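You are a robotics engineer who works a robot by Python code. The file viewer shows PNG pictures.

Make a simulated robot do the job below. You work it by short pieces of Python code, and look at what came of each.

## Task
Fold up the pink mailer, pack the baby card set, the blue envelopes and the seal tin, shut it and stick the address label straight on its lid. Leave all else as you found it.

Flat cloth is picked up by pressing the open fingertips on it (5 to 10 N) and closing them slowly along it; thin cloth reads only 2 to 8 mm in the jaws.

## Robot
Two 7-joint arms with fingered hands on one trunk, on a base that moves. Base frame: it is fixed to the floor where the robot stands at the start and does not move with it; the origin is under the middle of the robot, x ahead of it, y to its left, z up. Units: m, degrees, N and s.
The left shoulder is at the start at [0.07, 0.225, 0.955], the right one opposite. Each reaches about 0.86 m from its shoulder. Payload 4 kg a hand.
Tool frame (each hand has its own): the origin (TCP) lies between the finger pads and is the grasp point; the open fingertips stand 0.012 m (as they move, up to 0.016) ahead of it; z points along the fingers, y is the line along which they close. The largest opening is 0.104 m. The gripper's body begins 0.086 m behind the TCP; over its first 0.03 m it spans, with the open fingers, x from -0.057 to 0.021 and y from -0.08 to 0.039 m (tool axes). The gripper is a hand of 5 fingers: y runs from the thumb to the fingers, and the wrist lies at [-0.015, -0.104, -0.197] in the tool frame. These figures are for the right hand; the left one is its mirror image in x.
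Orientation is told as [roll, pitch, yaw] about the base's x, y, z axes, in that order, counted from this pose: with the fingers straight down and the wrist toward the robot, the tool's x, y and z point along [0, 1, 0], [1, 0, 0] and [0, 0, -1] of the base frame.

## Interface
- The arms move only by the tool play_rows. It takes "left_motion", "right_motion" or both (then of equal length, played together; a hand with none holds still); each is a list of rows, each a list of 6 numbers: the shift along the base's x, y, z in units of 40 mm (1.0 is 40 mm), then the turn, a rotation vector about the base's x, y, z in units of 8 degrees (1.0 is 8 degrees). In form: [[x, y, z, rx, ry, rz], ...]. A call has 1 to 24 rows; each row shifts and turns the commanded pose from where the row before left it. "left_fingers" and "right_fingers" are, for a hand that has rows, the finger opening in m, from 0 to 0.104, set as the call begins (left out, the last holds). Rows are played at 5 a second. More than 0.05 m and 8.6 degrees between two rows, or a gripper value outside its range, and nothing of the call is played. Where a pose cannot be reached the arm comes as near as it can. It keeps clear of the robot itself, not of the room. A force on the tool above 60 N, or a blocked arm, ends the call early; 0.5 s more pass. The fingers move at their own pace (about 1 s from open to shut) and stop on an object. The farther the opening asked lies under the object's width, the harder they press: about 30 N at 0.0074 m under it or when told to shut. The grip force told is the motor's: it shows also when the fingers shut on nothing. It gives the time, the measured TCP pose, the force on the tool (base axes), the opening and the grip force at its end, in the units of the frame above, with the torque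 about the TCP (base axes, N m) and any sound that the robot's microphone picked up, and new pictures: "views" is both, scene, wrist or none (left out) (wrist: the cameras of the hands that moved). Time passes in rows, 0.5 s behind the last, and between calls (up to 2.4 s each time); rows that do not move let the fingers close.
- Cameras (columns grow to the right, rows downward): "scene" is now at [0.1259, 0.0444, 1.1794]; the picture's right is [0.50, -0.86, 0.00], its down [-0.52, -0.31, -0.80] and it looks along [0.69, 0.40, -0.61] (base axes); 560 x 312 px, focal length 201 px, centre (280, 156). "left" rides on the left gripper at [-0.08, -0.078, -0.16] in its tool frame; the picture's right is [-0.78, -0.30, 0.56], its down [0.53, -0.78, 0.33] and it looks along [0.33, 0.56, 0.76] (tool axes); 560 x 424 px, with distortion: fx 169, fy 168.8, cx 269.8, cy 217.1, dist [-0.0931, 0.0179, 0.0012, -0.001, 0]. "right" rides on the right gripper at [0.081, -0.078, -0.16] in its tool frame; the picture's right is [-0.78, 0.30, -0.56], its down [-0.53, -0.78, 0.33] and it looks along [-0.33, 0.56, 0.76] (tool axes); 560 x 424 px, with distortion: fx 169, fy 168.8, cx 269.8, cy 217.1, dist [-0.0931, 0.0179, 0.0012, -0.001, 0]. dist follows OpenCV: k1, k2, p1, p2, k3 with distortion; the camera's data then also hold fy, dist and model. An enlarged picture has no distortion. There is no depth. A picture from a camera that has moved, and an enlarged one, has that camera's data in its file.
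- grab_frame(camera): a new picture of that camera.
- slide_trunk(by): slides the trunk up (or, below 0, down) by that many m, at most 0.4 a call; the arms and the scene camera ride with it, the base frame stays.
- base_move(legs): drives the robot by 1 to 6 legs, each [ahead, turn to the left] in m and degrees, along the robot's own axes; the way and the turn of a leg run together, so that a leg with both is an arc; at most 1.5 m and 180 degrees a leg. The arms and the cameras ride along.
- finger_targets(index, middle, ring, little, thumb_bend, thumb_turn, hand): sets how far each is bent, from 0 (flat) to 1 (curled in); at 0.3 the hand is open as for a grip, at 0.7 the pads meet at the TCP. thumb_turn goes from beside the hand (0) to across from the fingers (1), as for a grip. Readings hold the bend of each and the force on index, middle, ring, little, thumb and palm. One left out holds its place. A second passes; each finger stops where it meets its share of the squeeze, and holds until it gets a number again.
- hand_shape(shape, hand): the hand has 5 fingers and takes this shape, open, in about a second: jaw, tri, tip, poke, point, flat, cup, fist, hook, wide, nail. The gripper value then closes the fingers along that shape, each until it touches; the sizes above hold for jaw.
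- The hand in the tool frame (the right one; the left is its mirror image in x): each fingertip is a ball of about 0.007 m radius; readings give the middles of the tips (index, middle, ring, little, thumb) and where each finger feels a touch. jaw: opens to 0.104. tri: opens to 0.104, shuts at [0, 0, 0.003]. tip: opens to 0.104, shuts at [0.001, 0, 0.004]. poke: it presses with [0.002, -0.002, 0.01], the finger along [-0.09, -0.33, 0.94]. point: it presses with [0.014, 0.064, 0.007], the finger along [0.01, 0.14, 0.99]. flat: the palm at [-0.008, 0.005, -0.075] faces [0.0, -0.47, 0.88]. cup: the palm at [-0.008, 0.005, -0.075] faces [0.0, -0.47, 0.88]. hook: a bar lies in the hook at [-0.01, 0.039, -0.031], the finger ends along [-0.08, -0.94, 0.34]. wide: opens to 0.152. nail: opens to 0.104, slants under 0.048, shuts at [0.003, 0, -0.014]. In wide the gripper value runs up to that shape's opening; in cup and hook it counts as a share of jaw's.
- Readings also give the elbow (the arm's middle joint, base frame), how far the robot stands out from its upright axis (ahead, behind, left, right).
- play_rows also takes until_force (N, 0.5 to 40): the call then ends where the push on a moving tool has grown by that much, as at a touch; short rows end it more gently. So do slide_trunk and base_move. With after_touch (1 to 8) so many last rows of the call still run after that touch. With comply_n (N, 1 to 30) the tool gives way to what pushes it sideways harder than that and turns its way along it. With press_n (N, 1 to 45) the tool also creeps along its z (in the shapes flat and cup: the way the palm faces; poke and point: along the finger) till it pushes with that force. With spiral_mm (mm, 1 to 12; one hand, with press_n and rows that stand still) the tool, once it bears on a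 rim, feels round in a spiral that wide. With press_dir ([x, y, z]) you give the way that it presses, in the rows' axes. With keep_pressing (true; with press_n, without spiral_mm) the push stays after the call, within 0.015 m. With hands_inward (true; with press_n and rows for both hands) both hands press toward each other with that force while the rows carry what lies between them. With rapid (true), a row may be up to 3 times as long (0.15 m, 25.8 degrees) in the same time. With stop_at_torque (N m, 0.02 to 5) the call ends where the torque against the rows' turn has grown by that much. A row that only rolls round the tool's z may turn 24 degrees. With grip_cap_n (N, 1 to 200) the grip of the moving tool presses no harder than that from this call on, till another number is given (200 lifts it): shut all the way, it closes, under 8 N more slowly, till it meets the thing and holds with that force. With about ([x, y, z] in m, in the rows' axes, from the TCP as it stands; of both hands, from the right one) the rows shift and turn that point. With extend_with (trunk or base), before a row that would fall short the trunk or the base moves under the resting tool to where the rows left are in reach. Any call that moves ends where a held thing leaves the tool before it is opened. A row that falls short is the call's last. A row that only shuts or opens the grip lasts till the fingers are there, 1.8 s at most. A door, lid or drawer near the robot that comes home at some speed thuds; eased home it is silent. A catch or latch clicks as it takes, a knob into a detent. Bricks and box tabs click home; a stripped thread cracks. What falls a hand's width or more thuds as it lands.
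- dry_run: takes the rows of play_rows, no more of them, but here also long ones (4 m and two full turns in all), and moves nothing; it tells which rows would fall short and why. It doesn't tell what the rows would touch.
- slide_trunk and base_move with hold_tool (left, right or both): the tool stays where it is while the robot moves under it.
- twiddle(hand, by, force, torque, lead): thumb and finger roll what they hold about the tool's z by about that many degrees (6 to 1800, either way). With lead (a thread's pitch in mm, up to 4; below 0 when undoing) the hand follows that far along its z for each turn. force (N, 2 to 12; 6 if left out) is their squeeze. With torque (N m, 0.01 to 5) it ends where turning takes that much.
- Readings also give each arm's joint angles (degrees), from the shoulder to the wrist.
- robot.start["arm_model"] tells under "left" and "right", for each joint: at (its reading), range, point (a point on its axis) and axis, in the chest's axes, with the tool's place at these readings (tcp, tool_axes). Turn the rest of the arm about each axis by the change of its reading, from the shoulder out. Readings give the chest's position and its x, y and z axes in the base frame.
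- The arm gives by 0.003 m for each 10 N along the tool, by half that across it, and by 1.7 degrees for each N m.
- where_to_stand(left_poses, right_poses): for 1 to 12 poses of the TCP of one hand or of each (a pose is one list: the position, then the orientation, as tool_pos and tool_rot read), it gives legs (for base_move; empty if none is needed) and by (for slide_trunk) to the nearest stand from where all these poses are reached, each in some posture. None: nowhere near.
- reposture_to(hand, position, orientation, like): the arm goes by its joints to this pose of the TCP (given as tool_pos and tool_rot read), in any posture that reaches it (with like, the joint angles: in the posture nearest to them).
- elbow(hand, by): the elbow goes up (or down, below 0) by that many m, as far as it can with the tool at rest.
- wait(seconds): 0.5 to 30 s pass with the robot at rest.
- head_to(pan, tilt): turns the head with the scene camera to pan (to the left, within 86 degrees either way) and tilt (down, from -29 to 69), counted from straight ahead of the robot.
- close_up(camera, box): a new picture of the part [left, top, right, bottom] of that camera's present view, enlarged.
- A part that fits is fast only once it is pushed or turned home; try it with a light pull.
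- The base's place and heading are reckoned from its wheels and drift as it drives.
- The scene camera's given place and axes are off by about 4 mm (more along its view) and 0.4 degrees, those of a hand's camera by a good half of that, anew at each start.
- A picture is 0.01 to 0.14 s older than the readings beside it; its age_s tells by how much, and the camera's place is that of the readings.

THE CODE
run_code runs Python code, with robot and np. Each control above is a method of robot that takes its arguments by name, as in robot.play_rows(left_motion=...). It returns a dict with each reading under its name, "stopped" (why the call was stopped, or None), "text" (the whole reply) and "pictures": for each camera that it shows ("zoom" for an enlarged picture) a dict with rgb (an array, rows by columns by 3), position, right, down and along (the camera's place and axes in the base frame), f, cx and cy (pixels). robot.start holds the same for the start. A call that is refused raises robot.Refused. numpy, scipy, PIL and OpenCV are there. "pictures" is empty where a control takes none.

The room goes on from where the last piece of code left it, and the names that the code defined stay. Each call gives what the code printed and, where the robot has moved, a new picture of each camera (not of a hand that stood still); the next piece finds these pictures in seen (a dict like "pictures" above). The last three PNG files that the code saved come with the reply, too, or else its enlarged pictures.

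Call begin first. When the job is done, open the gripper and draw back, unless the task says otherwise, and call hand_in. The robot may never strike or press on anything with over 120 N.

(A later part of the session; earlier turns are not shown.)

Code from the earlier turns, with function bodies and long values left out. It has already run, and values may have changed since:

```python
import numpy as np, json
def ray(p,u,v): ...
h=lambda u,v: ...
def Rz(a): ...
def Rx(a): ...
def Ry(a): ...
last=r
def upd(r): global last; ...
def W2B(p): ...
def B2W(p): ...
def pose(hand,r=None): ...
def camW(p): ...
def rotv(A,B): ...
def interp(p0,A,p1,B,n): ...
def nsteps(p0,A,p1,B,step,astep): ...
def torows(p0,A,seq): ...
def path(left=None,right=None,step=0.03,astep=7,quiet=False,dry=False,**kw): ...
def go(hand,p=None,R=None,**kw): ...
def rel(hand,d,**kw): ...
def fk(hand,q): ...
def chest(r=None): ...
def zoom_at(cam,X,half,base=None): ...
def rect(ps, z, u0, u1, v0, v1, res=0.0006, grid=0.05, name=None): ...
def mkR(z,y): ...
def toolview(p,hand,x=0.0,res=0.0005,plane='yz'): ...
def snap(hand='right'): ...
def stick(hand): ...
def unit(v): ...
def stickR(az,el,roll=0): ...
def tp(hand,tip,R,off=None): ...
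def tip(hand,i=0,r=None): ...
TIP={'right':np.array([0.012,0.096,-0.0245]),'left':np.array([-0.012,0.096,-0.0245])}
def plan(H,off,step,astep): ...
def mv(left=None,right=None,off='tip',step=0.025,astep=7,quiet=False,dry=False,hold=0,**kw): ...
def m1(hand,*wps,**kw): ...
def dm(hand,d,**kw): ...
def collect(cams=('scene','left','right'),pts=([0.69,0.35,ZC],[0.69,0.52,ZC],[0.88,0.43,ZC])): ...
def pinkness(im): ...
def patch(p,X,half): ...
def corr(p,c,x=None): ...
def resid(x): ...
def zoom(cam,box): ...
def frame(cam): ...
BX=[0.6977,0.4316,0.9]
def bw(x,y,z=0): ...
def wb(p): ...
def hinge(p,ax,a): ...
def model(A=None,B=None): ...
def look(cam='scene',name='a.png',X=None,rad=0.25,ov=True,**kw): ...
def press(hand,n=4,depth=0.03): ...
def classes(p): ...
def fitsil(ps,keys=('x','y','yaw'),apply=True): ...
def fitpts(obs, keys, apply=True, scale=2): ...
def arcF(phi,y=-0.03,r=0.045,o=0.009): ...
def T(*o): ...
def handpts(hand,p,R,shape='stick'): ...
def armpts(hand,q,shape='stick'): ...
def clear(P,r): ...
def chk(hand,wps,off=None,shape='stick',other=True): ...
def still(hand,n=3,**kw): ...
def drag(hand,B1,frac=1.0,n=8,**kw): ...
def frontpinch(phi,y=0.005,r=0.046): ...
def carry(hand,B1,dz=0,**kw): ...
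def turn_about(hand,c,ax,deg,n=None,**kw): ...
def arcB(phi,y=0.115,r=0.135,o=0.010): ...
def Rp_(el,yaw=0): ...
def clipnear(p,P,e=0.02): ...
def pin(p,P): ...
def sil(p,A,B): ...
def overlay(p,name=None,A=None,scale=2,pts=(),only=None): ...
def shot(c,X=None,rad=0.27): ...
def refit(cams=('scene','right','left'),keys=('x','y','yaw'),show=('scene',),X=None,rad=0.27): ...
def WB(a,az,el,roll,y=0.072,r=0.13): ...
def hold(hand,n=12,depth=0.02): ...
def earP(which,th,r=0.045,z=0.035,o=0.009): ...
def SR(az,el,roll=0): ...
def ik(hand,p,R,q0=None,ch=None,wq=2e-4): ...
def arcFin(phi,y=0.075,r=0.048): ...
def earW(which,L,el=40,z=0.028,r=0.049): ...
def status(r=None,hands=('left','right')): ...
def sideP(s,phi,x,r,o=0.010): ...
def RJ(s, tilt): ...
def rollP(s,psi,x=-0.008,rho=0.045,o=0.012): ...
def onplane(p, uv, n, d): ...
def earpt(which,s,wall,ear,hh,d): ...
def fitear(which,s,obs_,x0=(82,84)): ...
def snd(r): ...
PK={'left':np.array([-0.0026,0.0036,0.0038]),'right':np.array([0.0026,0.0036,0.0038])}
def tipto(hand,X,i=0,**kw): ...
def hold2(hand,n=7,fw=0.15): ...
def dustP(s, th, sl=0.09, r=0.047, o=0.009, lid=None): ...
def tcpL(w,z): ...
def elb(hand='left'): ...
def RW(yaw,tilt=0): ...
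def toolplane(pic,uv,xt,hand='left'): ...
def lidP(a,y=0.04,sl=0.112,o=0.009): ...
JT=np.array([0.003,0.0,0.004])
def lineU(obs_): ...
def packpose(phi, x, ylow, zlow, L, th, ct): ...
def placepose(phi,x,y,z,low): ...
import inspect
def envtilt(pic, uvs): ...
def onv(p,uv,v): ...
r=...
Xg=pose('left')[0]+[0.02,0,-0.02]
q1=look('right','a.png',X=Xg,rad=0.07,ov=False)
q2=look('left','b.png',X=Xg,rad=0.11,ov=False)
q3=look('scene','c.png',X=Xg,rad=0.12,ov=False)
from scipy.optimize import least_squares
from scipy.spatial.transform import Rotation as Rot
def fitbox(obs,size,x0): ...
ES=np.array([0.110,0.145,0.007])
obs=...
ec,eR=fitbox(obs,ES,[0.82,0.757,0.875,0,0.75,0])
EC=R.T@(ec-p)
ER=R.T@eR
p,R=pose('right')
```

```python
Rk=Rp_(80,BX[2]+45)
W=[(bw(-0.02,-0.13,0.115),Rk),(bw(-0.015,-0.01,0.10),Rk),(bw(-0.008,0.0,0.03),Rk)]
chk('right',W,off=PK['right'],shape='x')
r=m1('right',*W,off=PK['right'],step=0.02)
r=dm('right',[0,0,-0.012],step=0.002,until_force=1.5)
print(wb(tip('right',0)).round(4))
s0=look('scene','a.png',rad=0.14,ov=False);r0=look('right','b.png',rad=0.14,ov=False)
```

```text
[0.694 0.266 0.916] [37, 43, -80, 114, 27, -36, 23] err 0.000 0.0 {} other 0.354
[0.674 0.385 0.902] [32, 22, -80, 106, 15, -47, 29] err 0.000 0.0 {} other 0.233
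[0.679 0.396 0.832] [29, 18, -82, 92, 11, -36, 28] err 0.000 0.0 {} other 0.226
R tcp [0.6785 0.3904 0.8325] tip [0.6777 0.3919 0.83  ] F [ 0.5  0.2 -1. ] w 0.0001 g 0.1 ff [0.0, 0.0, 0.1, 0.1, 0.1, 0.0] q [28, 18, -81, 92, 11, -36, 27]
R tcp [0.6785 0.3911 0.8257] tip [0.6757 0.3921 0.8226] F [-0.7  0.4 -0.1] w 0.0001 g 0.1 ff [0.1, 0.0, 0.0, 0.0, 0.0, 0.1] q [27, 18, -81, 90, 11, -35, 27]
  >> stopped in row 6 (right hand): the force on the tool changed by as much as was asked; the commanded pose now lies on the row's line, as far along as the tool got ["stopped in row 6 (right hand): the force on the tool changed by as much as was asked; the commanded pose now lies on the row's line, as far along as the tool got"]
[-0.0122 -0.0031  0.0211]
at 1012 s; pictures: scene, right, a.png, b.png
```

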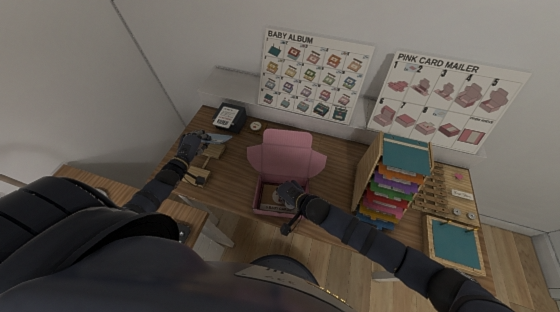

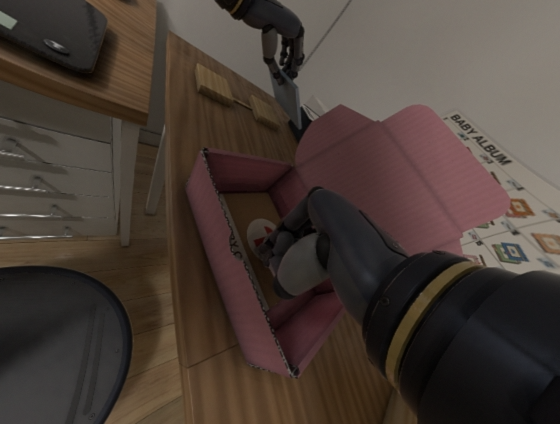

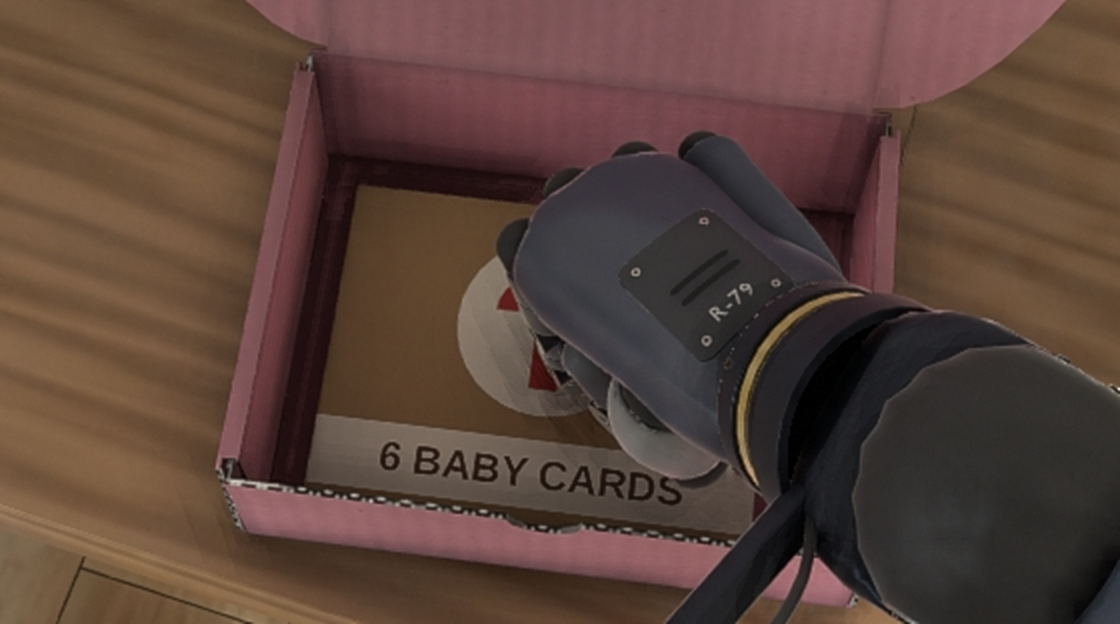

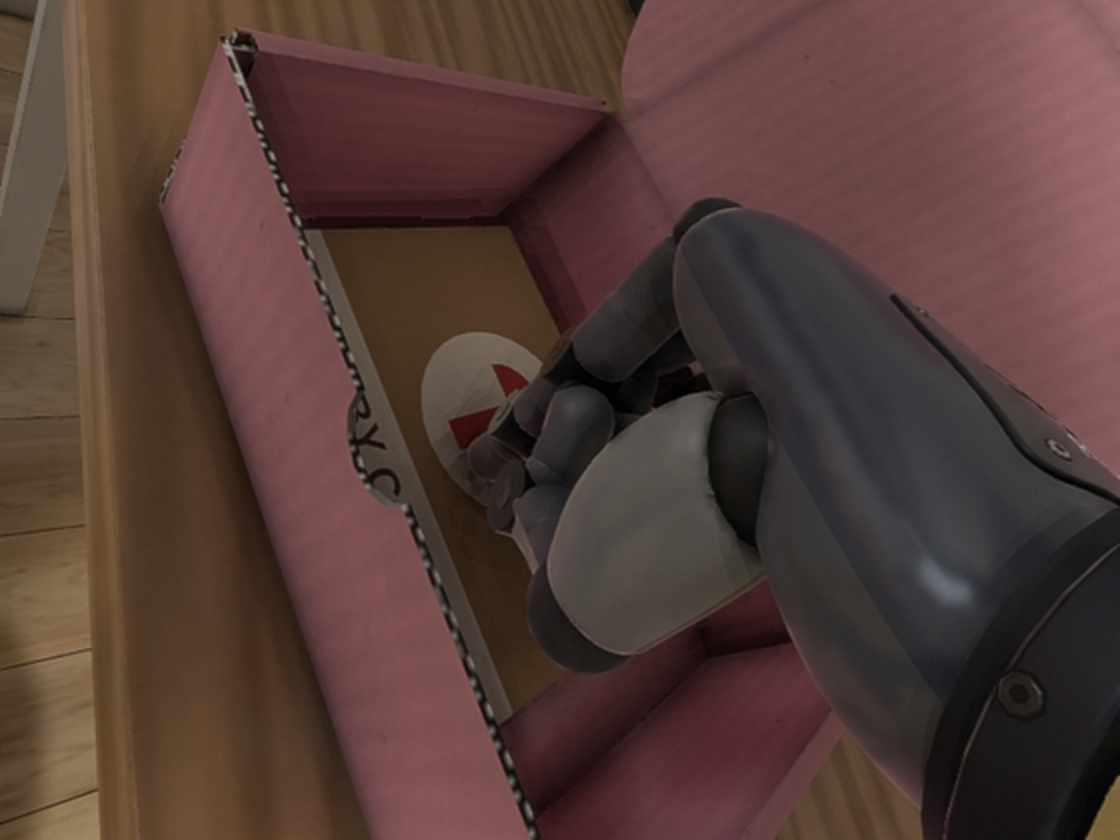

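```python
r=still('right',5,press_n=5,press_dir=[0,0,-1],keep_pressing=True);print(wb(tip('right',0)).round(4))
r=dm('right',Rz(BX[2])@np.array([0.014,-0.006,0]),step=0.002,press_n=5,press_dir=[0,0,-1],hold=1);print(wb(tip('right',0)).round(4))
print(last['left_finger forces'] if 'left_finger forces' in last else '')
s1=look('scene','a.png',rad=0.14,ov=False);r1=look('right','b.png',rad=0.14,ov=False)
status()
```

```text
R tcp [0.6786 0.3902 0.8253] tip [0.6746 0.391  0.8233] F [-0.2 -0.9  4.3] w 0.0001 g 0.0 ff [4.9, 0.1, 0.1, 0.1, 0.0, 0.1] q [27, 18, -81, 90, 10, -34, 27]
[-0.0135 -0.0039  0.0218]
R tcp [0.6922 0.389  0.8261] tip [0.6914 0.3915 0.8229] F [-1.4 -0.2  5.9] w 0.0001 g 0.0 ff [5.4, 0.0, 0.0, 0.1, 0.1, 0.0] q [29, 17, -81, 88, 13, -33, 26]
[ 0.0031 -0.0068  0.0214]
[7.5, 3.2, 1.8, 0.0, 12.5, 0.0]
L tcp [0.7862 0.7427 0.9043] tip [0.7948 0.7367 0.9093] F [-0.   0.7 -0.4] w 0.0062 g 16.5 ff [7.5, 3.2, 1.8, 0.0, 12.5, 0.0] q [-22, 32, 7, 85, 17, 18, 18]
R tcp [0.6922 0.389  0.8261] tip [0.6914 0.3915 0.8229] F [-1.4 -0.2  5.9] w 0.0001 g 0.0 ff [5.4, 0.0, 0.0, 0.1, 0.1, 0.0] q [29, 17, -81, 88, 13, -33, 26]
at 1016 s; pictures: scene, right, a.png, b.png
```

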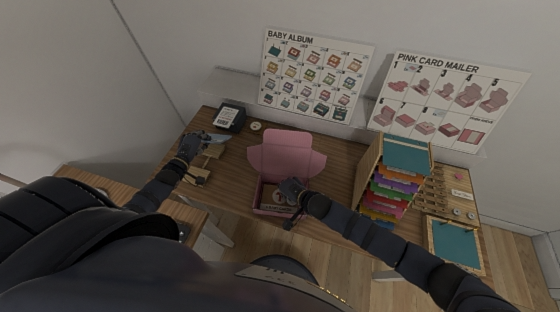

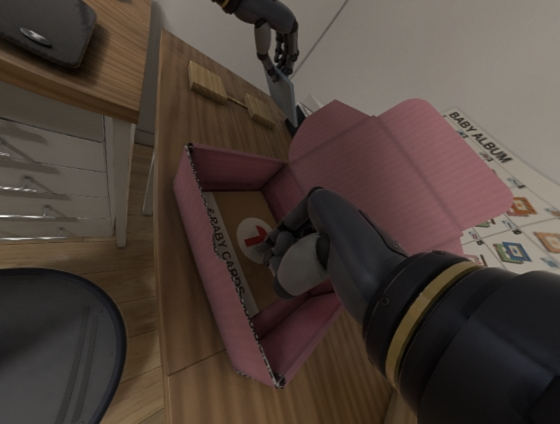

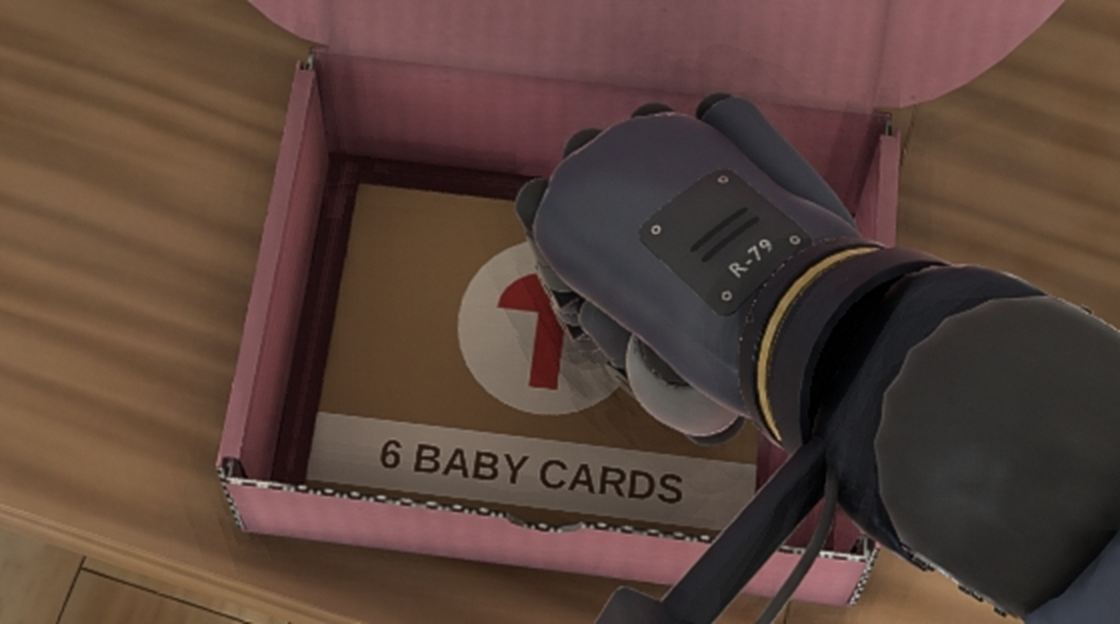

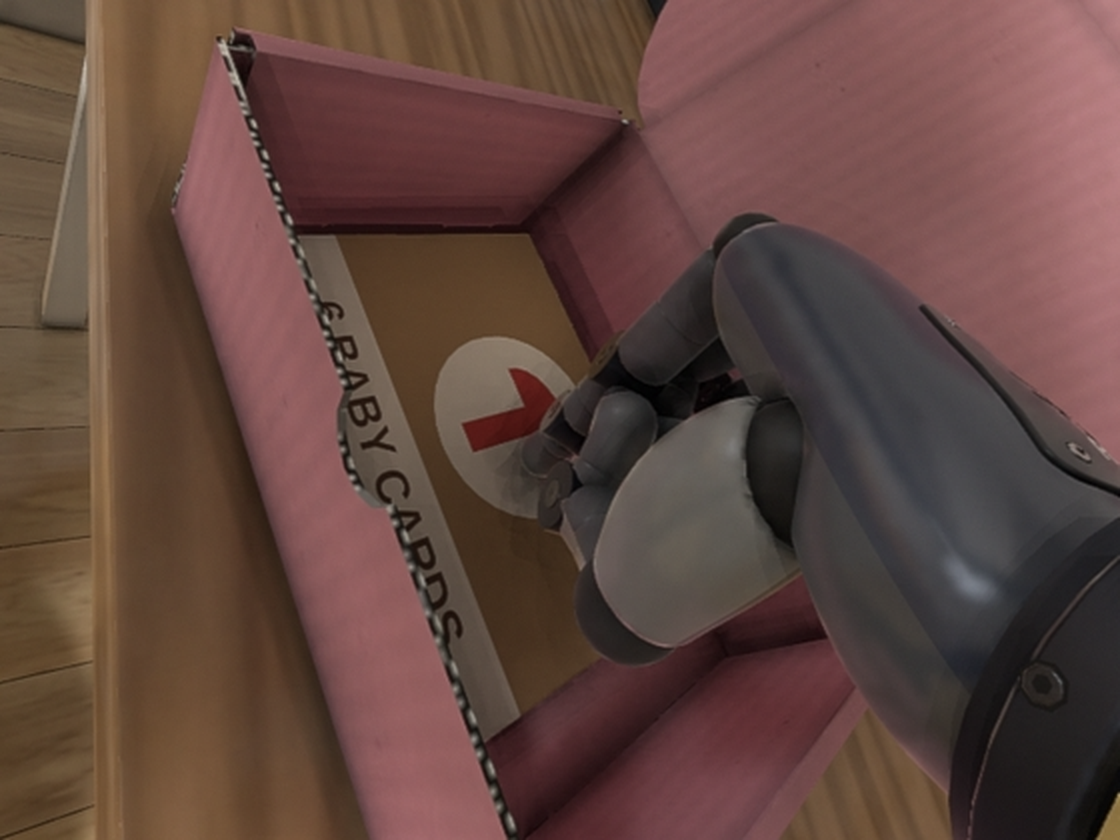

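```python
r=dm('right',[0,0,0.03],step=0.01,quiet=True)
r=m1('right',(bw(-0.02,-0.03,0.12),Rk),off=PK['right'],step=0.02)
for az,el,ln in [(70,70,10),(70,62,10),(55,62,15),(80,60,8),(45,65,22)]:
    Rs=Rz(BX[2])@Ry(ln)@stickR(az,el,0);d=Rz(-BX[2])@Rs@np.array([0,0.8,0.6])
    print(az,el,ln,'finger dir',d.round(2))
    chk('right',[(bw(-0.03,0.0,0.10),Rs),(bw(-0.057,0.0,0.018),Rs),(bw(0.0,0.083,0.016),Rs)],off=TIP['right'])
print([j['range'] for j in robot.start['arm_model']['right']['joints']] if 'joints' in robot.start['arm_model']['right'] else robot.start['arm_model']['right'].keys())
```

```text
R tcp [0.6749 0.3584 0.9264] tip [0.673  0.3591 0.9234] F [-0.3  1.   0.3] w 0.0001 g 0.0 ff [0.0, 0.1, 0.0, 0.0, 0.0, 0.0] q [32, 26, -78, 111, 18, -49, 27]
70 70 10 finger dir [-0.05  0.32 -0.95]
[0.658 0.391 0.902] [56, 10, -86, 90, 66, -87, -4] err 0.000 0.0 {} other 0.239
[0.631 0.386 0.82 ] [49, 10, -92, 84, 59, -79, -6] err 0.000 0.0 {'table': (0.012, 22)} other 0.264
[0.67  0.479 0.818] [50, -9, -90, 58, 62, -78, -13] err 0.000 0.0 {'table': (0.01, 22)} other 0.187
70 62 10 finger dir [ 0.    0.44 -0.9 ]
[0.658 0.391 0.902] [49, 15, -80, 95, 61, -84, -7] err 0.000 0.0 {} other 0.239
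[0.631 0.386 0.82 ] [42, 15, -84, 88, 54, -75, -10] err 0.000 0.0 {'table': (0.012, 22)} other 0.268
[0.67  0.479 0.818] [45, -3, -83, 66, 56, -73, -15] err 0.000 0.0 {'table': (0.01, 22)} other 0.195
55 62 15 finger dir [ 0.03  0.38 -0.92]
[0.658 0.391 0.902] [49, 15, -80, 96, 62, -86, 10] err 0.000 0.0 {} other 0.239
[0.631 0.386 0.82 ] [42, 15, -85, 90, 55, -77, 7] err 0.000 0.0 {'table': (0.012, 22)} other 0.267
[0.67  0.479 0.818] [45, -3, -84, 67, 57, -76, 2] err 0.000 0.0 {'table': (0.01, 22)} other 0.192
80 60 8 finger dir [-0.03  0.49 -0.87]
[0.658 0.391 0.902] [49, 16, -79, 93, 62, -81, -20] err 0.000 0.0 {} other 0.239
[0.631 0.386 0.82 ] [42, 15, -84, 86, 56, -72, -23] err 0.000 0.0 {'table': (0.012, 22)} other 0.268
[0.67  0.479 0.818] [45, -3, -84, 63, 59, -70, -27] err 0.000 0.0 {'table': (0.01, 22)} other 0.197
45 65 22 finger dir [-0.06  0.3  -0.95]
[0.658 0.391 0.902] [58, 11, -89, 90, 75, -85, 21] err 0.000 0.0 {} other 0.239
[0.631 0.386 0.82 ] [51, 10, -94, 84, 69, -77, 18] err 0.000 0.0 {'table': (0.012, 22)} other 0.255
[0.67  0.479 0.818] [52, -8, -92, 58, 72, -78, 11] err 0.000 0.0 {'table': (0.01, 22)} other 0.175
dict_keys(['at', 'range', 'point', 'axis', 'slides', 'tcp', 'tool_axes'])
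at 1018 s; pictures: scene, right
```

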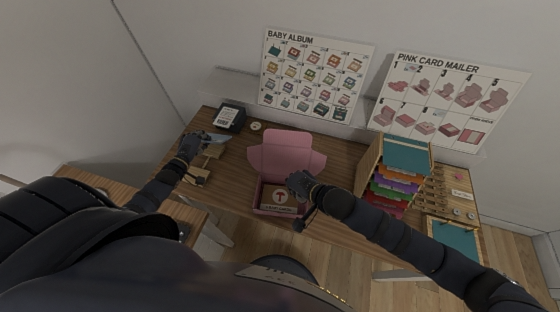

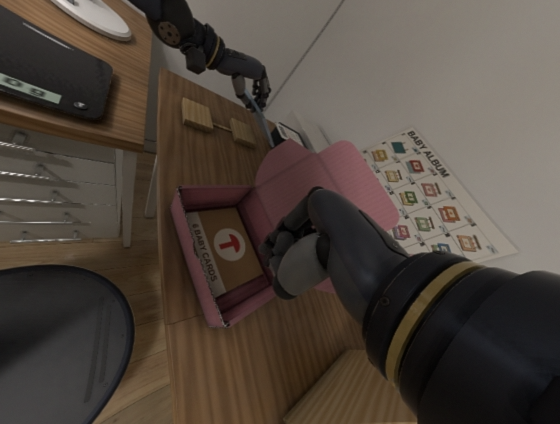

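```python
r=m1('right',(bw(-0.04,-0.06,0.16),Rk),off=PK['right'],step=0.02,quiet=True)
stick('right')
Rs=Rz(BX[2])@Ry(13)@stickR(88,60,0)
W=[(bw(-0.035,0.0,0.11),Rs),(bw(-0.045,0.006,0.04),Rs)]
chk('right',W,off=TIP['right'])
r=m1('right',*W,step=0.02,hold=1)
print([wb(tip('right',i)).round(4) for i in range(5)])
s1=look('scene','a.png',rad=0.14,ov=False);r1=look('right','b.png',X=bw(-0.04,0,0.03),rad=0.12,ov=False)
```

```text
right [0.0, 1.0, 1.0, 1.0, 1.0, 0.93] [0.0119, 0.0968, -0.0249]
[0.653 0.39  0.912] [52, 13, -80, 85, 71, -83, -31] err 0.000 0.0 {} other 0.238
[0.642 0.394 0.842] [47, 10, -83, 77, 67, -76, -36] err 0.000 0.0 {'table': (0.034, 22)} other 0.253
R tcp [0.6726 0.301  0.8547] tip [0.6412 0.3977 0.8429] F [-0.1 -0.5  0. ] w 0.047 g 0.0 ff [0.0, 0.0, 0.0, 0.0, 0.1, 0.0] q [55, 10, -94, 76, 77, -68, -33]
[array([-0.0449,  0.0094,  0.0414]), array([-0.0102, -0.0764,  0.1046]), array([ 0.0055, -0.0766,  0.108 ]), array([ 0.0178, -0.0763,  0.1077]), array([-0.039 , -0.0448,  0.0722])]
at 1026 s; pictures: scene, right, a.png, b.png
```

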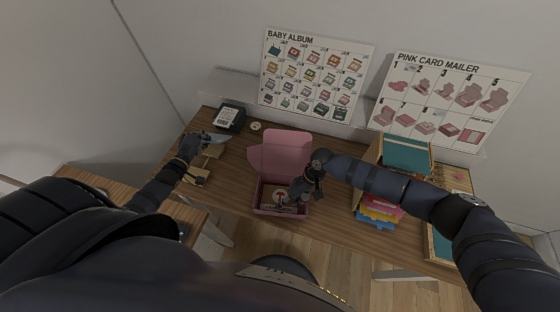

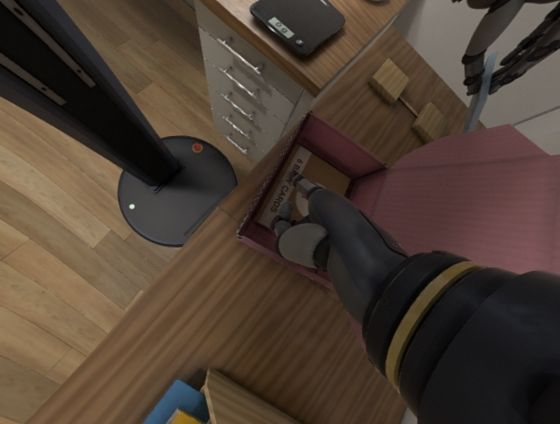

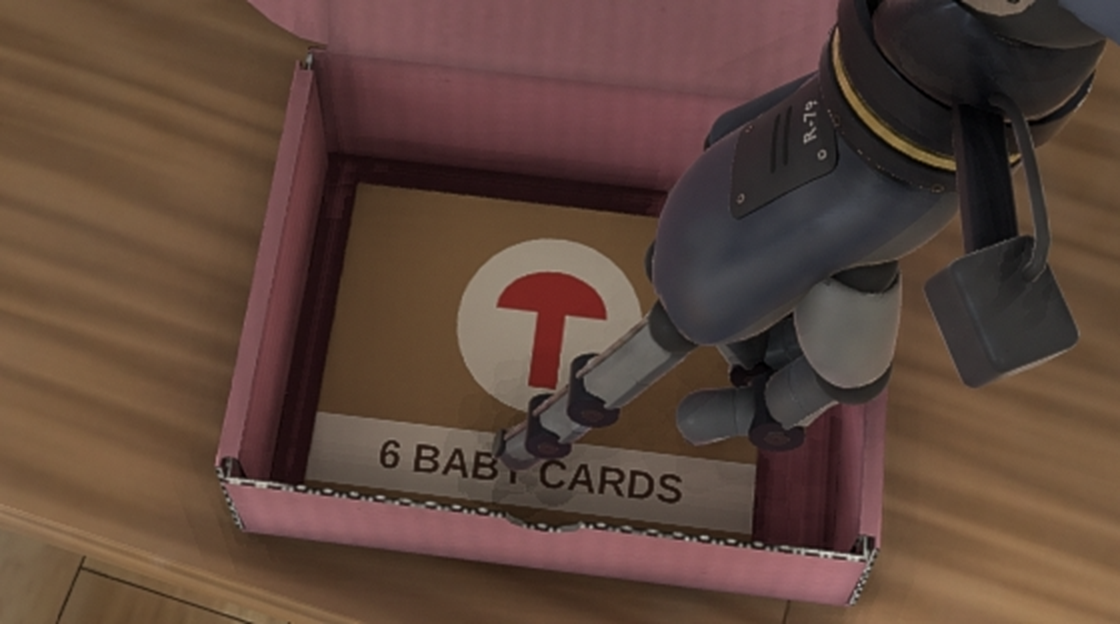

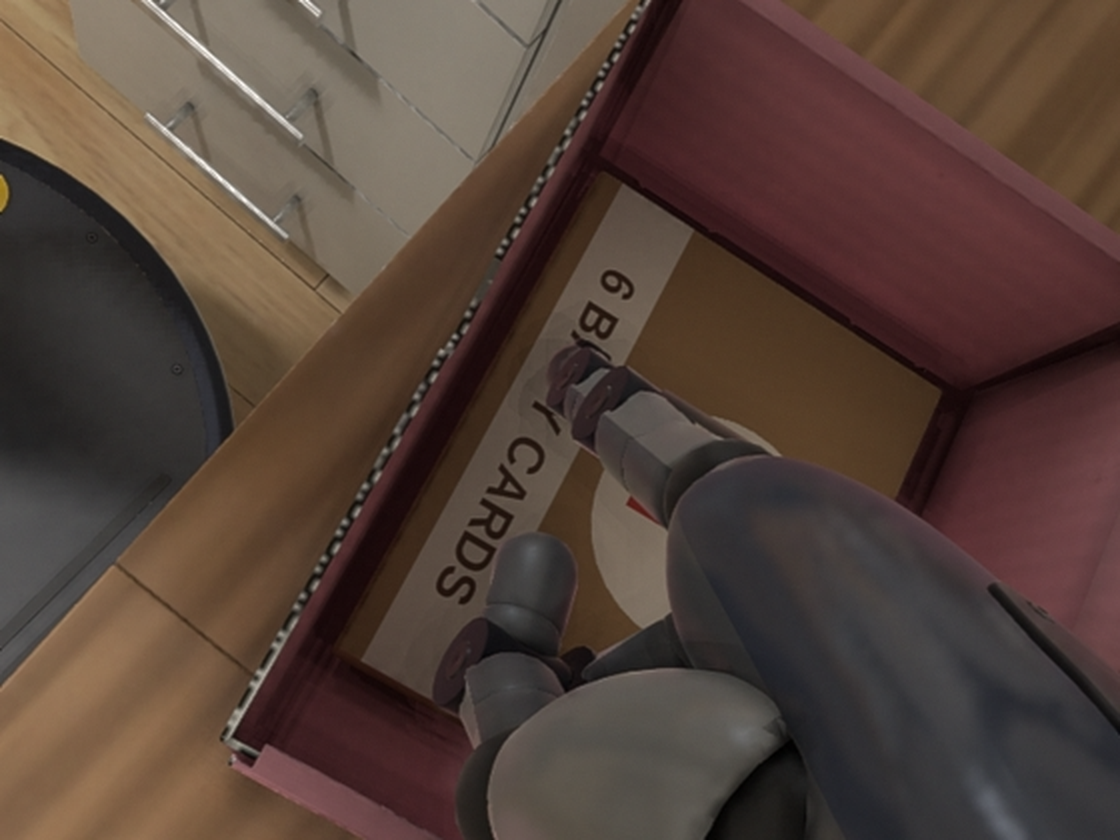

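```python
for uv in [(601,170),(335,647),(941,394)]: print('card',onplane(r1,uv,[0,0,1],0.014).round(4))
for uv in [(228,736),(380,465),(600,70)]: print('rim',onplane(r1,uv,[0,0,1],0.0635).round(4))
Rs=Rz(BX[2])@Ry(17)@stickR(88,60,0)
r=m1('right',(bw(-0.052,0.020,0.035),Rs),(bw(-0.0575,0.020,0.025),Rs),step=0.005,astep=3,until_force=1.2,hold=1)
print([wb(tip('right',i)).round(4) for i in (0,4)])
s1=look('scene','a.png',rad=0.14,ov=False);r1=look('right','b.png',X=bw(-0.04,0,0.03),rad=0.12,ov=False)
```

```text
card [-0.0583  0.0771  0.014 ]
card [-0.0586 -0.0624  0.014 ]
card [0.0493 0.0761 0.014 ]
rim [-0.0696 -0.0925  0.0635]
rim [-0.0699 -0.0368  0.0635]
rim [-0.0707  0.0586  0.0635]
R tcp [0.6595 0.3122 0.8386] tip [0.6275 0.4087 0.8263] F [ 0.3  0.5 -0.3] w 0.047 g 0.2 ff [0.0, 0.0, 0.1, 0.0, 0.0, 0.1] q [52, 7, -94, 71, 79, -69, -35]
[array([-0.0561,  0.0229,  0.0248]), array([-0.0483, -0.0309,  0.0558])]
at 1029 s; pictures: scene, right, a.png, b.png
```

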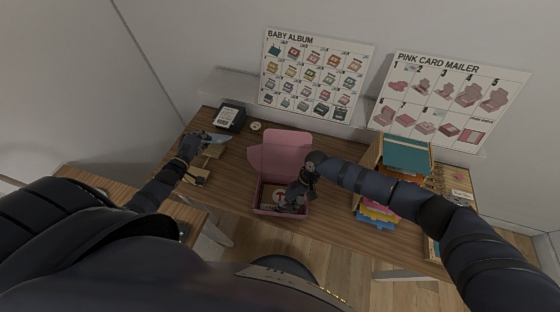

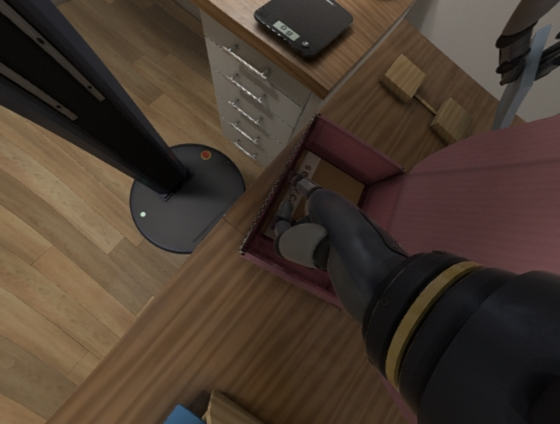

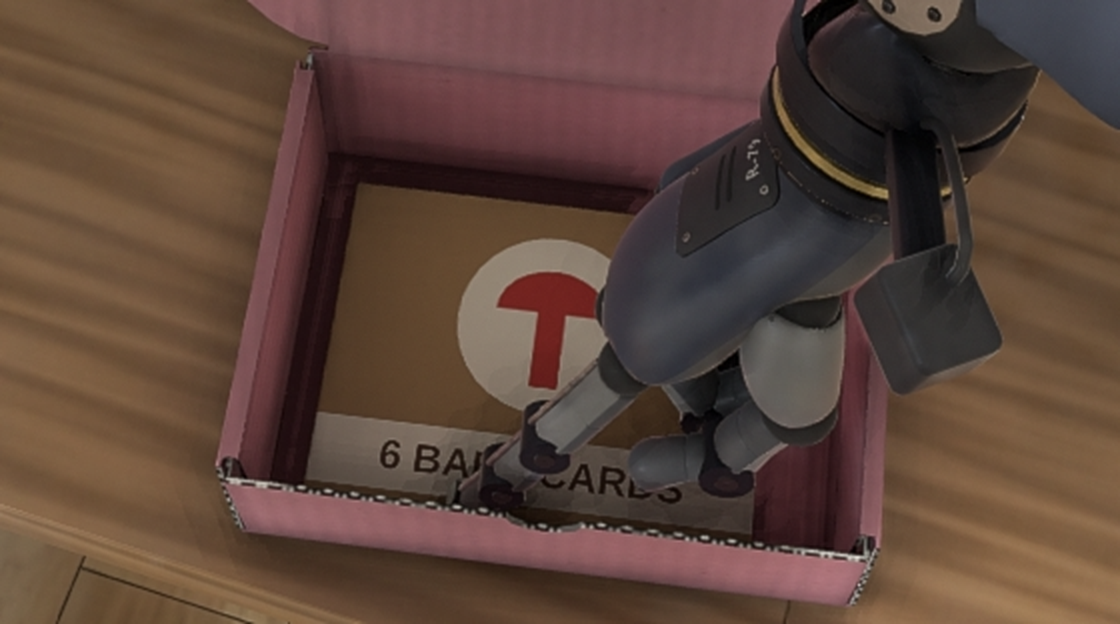

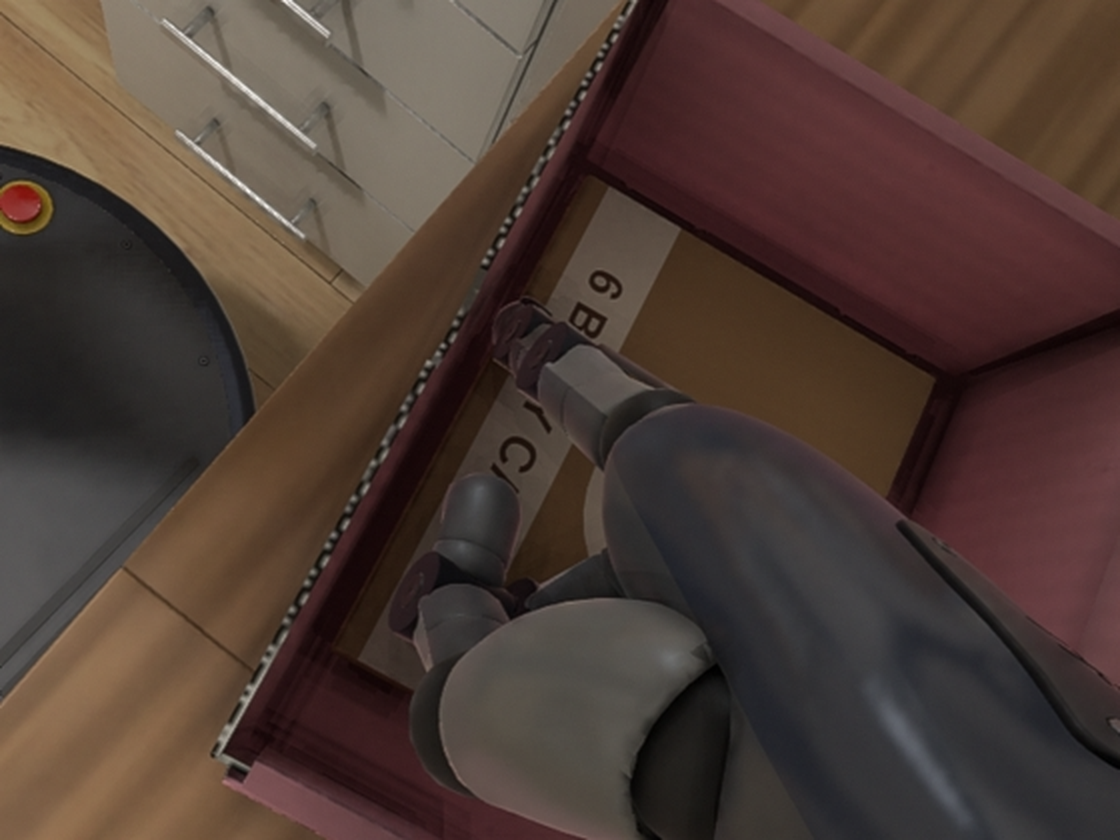

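```python
r=dm('right',Rz(BX[2])@np.array([-0.005,-0.002,0]),step=0.002,until_force=1.0,hold=1);print(wb(tip('right',0)).round(4))
r=dm('right',[0,0,-0.007],step=0.0015,until_force=1.5,hold=1);print(wb(tip('right',0)).round(4))
r=dm('right',Rz(BX[2])@np.array([0.010,0,-0.003]),step=0.0015,until_force=4,hold=1);print(wb(tip('right',0)).round(4))
s1=look('scene','a.png',rad=0.14,ov=False);r1=look('right','b.png',X=bw(-0.04,0,0.03),rad=0.12,ov=False)
```

```text
R tcp [0.6544 0.3091 0.8376] tip [0.6223 0.4056 0.8255] F [-1.1  1.  -0.2] w 0.0469 g 0.4 ff [0.0, 0.1, 0.1, 0.0, 0.0, 0.0] q [52, 8, -95, 72, 78, -69, -35]
[-0.0618  0.0209  0.024 ]
R tcp [0.6557 0.3102 0.8331] tip [0.6229 0.4115 0.8249] F [ 0.1 -0.1 -0.1] w 0.0501 g 0.1 ff [0.0, 0.0, 0.0, 0.1, 0.0, 0.1] q [52, 7, -95, 71, 78, -69, -35]
  >> stopped in row 6 (right hand): the force on the tool changed by as much as was asked; the commanded pose now lies on the row's line, as far along as the tool got ["stopped in row 6 (right hand): the force on the tool changed by as much as was asked; the commanded pose now lies on the row's line, as far along as the tool got"]
[-0.06    0.0266  0.0234]
R tcp [0.6654 0.3136 0.8323] tip [0.6322 0.4069 0.8215] F [-0.7  1.   3.4] w 0.0453 g 2.0 ff [3.4, 0.0, 0.0, 0.0, 0.0, 0.0] q [52, 6, -94, 68, 79, -69, -37]
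[-0.0518  0.0202  0.02  ]
at 1033 s; pictures: scene, right, a.png, b.png
```

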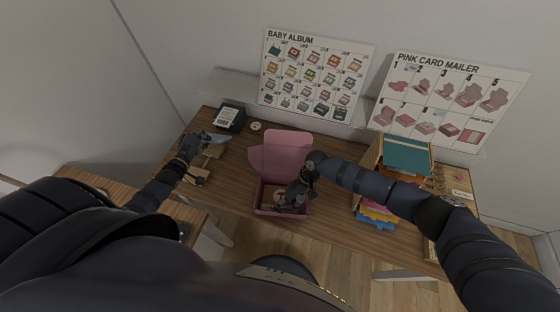

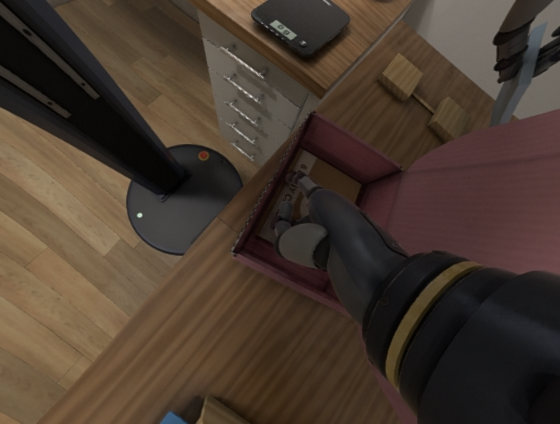

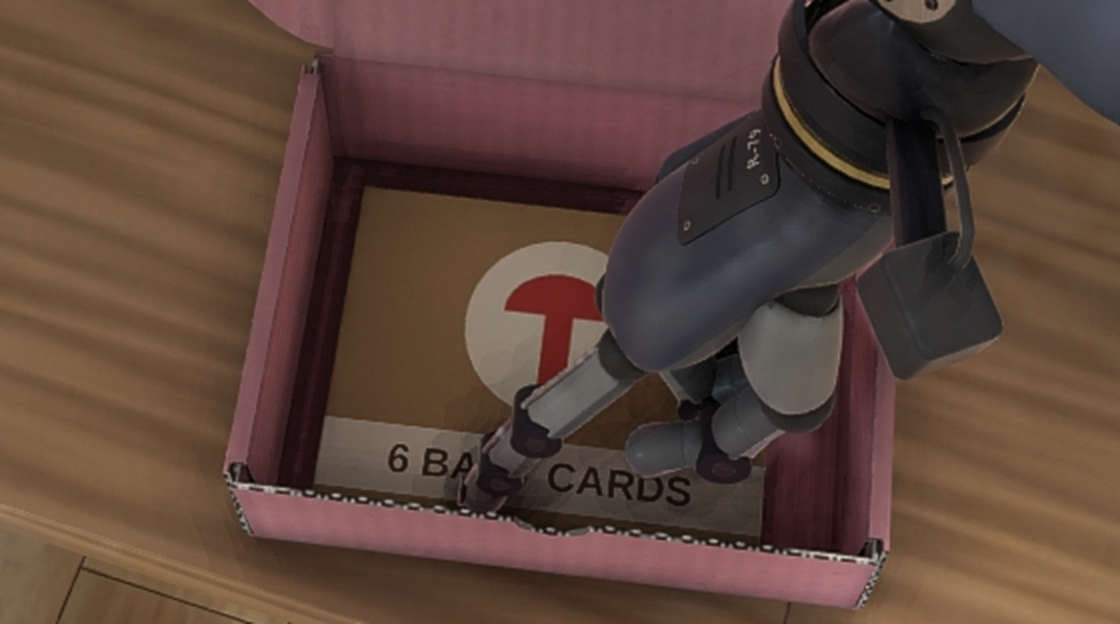

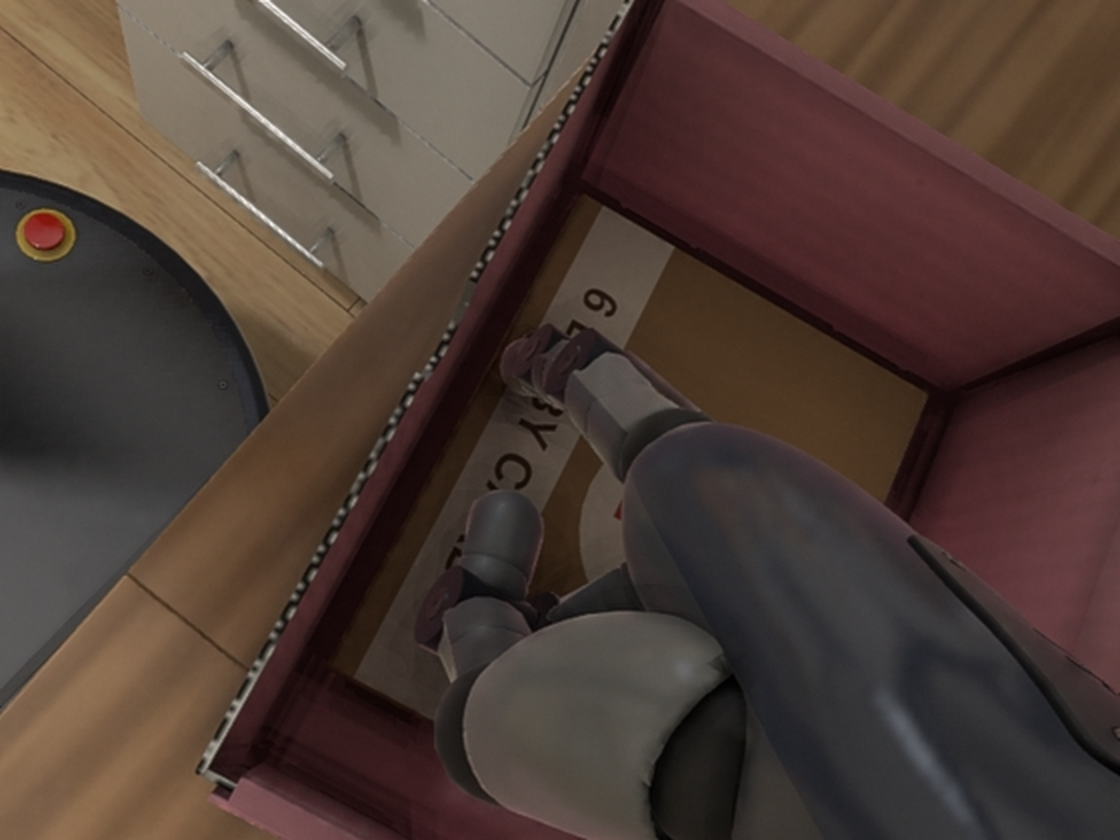

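```python
for uv in [(582,196),(330,670),(927,393)]: print('card',onplane(r1,uv,[0,0,1],0.014).round(4))
for uv in [(203,768),(400,412),(600,55)]: print('rim',onplane(r1,uv,[0,0,1],0.0635).round(4))
r=dm('right',[0,0,0.006],step=0.003,quiet=True,hold=2);t=wb(tip('right',0));print(t.round(4))
r=dm('right',Rz(BX[2])@np.array([-0.0632-t[0],0.016-t[1],0]),step=0.002,quiet=True,hold=2);print(wb(tip('right',0)).round(4))
for k in range(6):
    r=dm('right',[0,0,-0.002],step=0.001,quiet=True,hold=2);ff=last['right_finger forces'][0];print(wb(tip('right',0)).round(4),ff)
    if ff>1.5: break
s1=look('scene','a.png',rad=0.14,ov=False);r1=look('right','b.png',X=bw(-0.05,0,0.03),rad=0.07,ov=False)
```

```text
card [-0.0589  0.0709  0.014 ]
card [-0.0575 -0.0684  0.014 ]
card [0.0474 0.0724 0.014 ]
rim [-0.0697 -0.0972  0.0635]
rim [-0.0703 -0.0248  0.0635]
rim [-0.0706  0.0645  0.0635]
[-0.0505  0.022   0.0226]
[-0.0635  0.0114  0.0215]
[-0.0641  0.0153  0.02  ] 0.2
[-0.0632  0.0191  0.0216] 0.1
[-0.062   0.0216  0.0214] 0.0
[-0.0603  0.0232  0.0215] 0.5
[-0.0639  0.017   0.0204] 6.3
at 1044 s; pictures: scene, right, a.png, b.png
```

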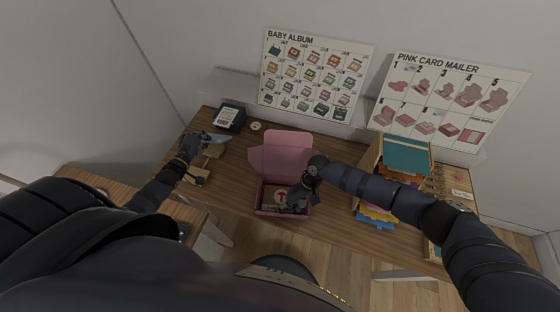

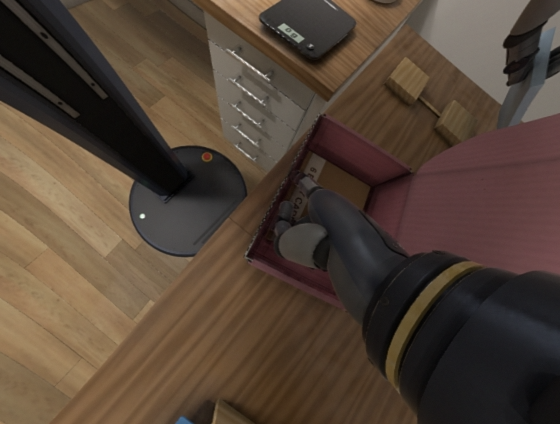

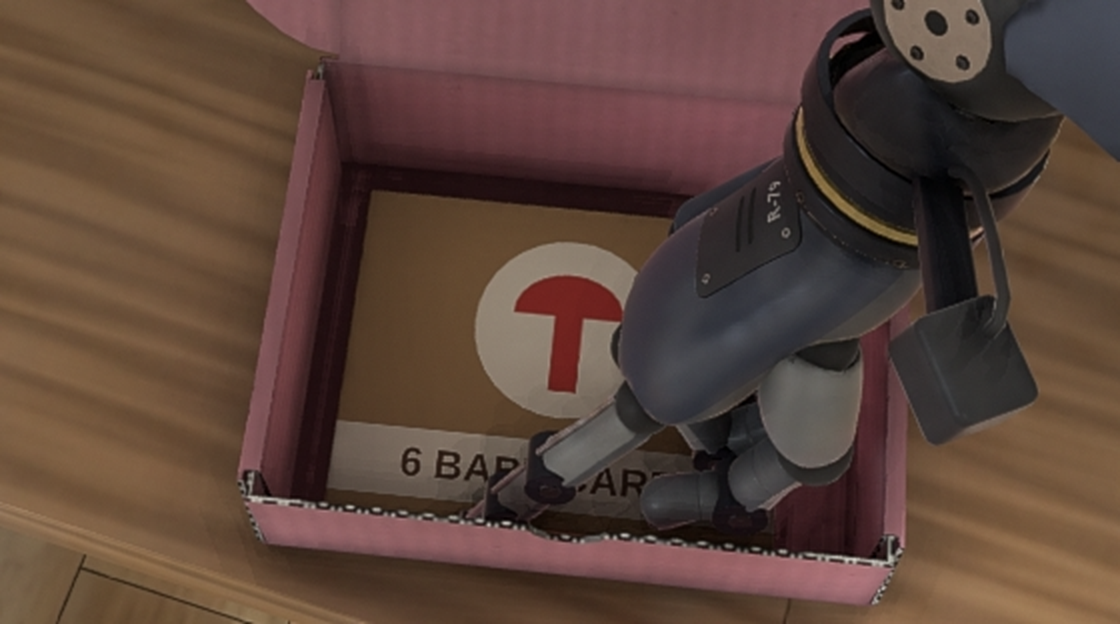

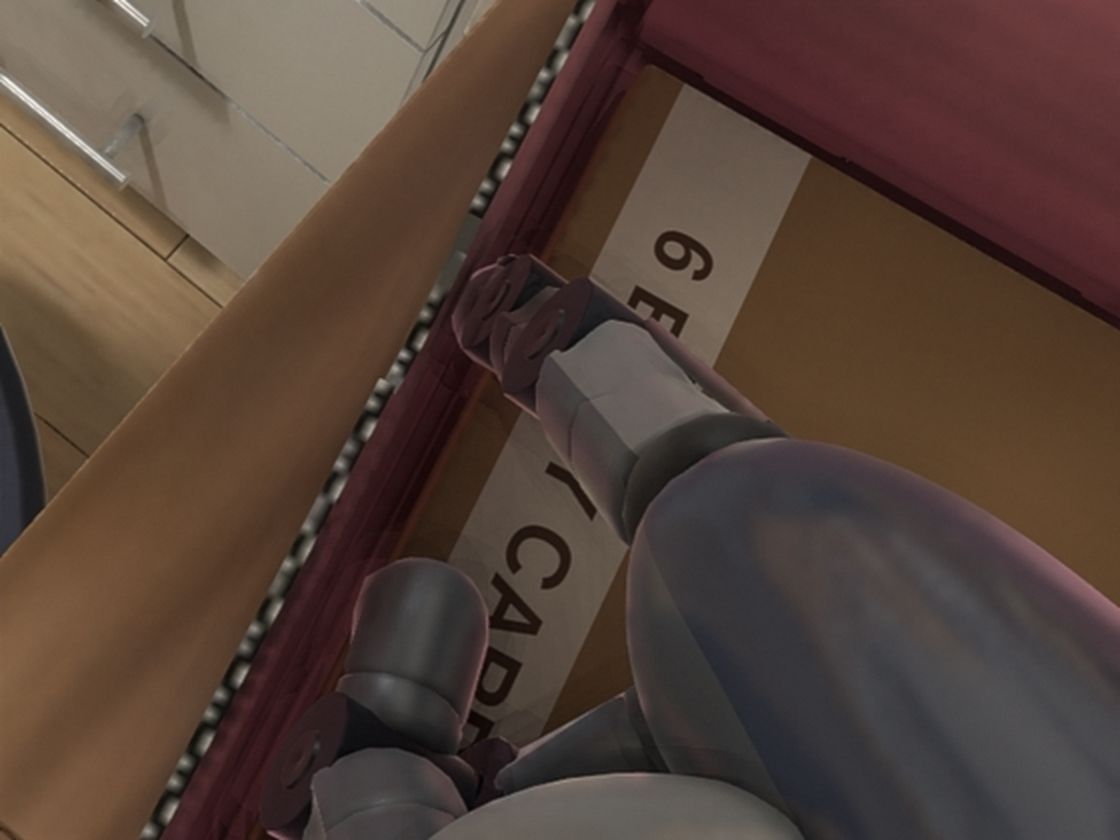

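```python
r=dm('right',Rz(BX[2])@np.array([0.012,0,0.0]),step=0.002,until_force=6,hold=1);print(wb(tip('right',0)).round(4))
s1=look('scene','a.png',rad=0.14,ov=False);r1=look('right','b.png',X=bw(-0.04,0,0.03),rad=0.12,ov=False)
```

```text
R tcp [0.6584 0.3087 0.831 ] tip [0.6296 0.4016 0.8207] F [-0.2 -1.   2.4] w 0.0447 g 1.3 ff [3.0, 0.0, 0.0, 0.0, 0.1, 0.1] q [51, 8, -93, 70, 79, -68, -39]
  >> stopped in row 5 (right hand): the force on the tool changed by as much as was asked; the commanded pose now lies on the row's line, as far along as the tool got ["stopped in row 5 (right hand): the force on the tool changed by as much as was asked; the commanded pose now lies on the row's line, as far along as the tool got"]
[-0.0554  0.0155  0.0192]
at 1046 s; pictures: scene, right, a.png, b.png
```

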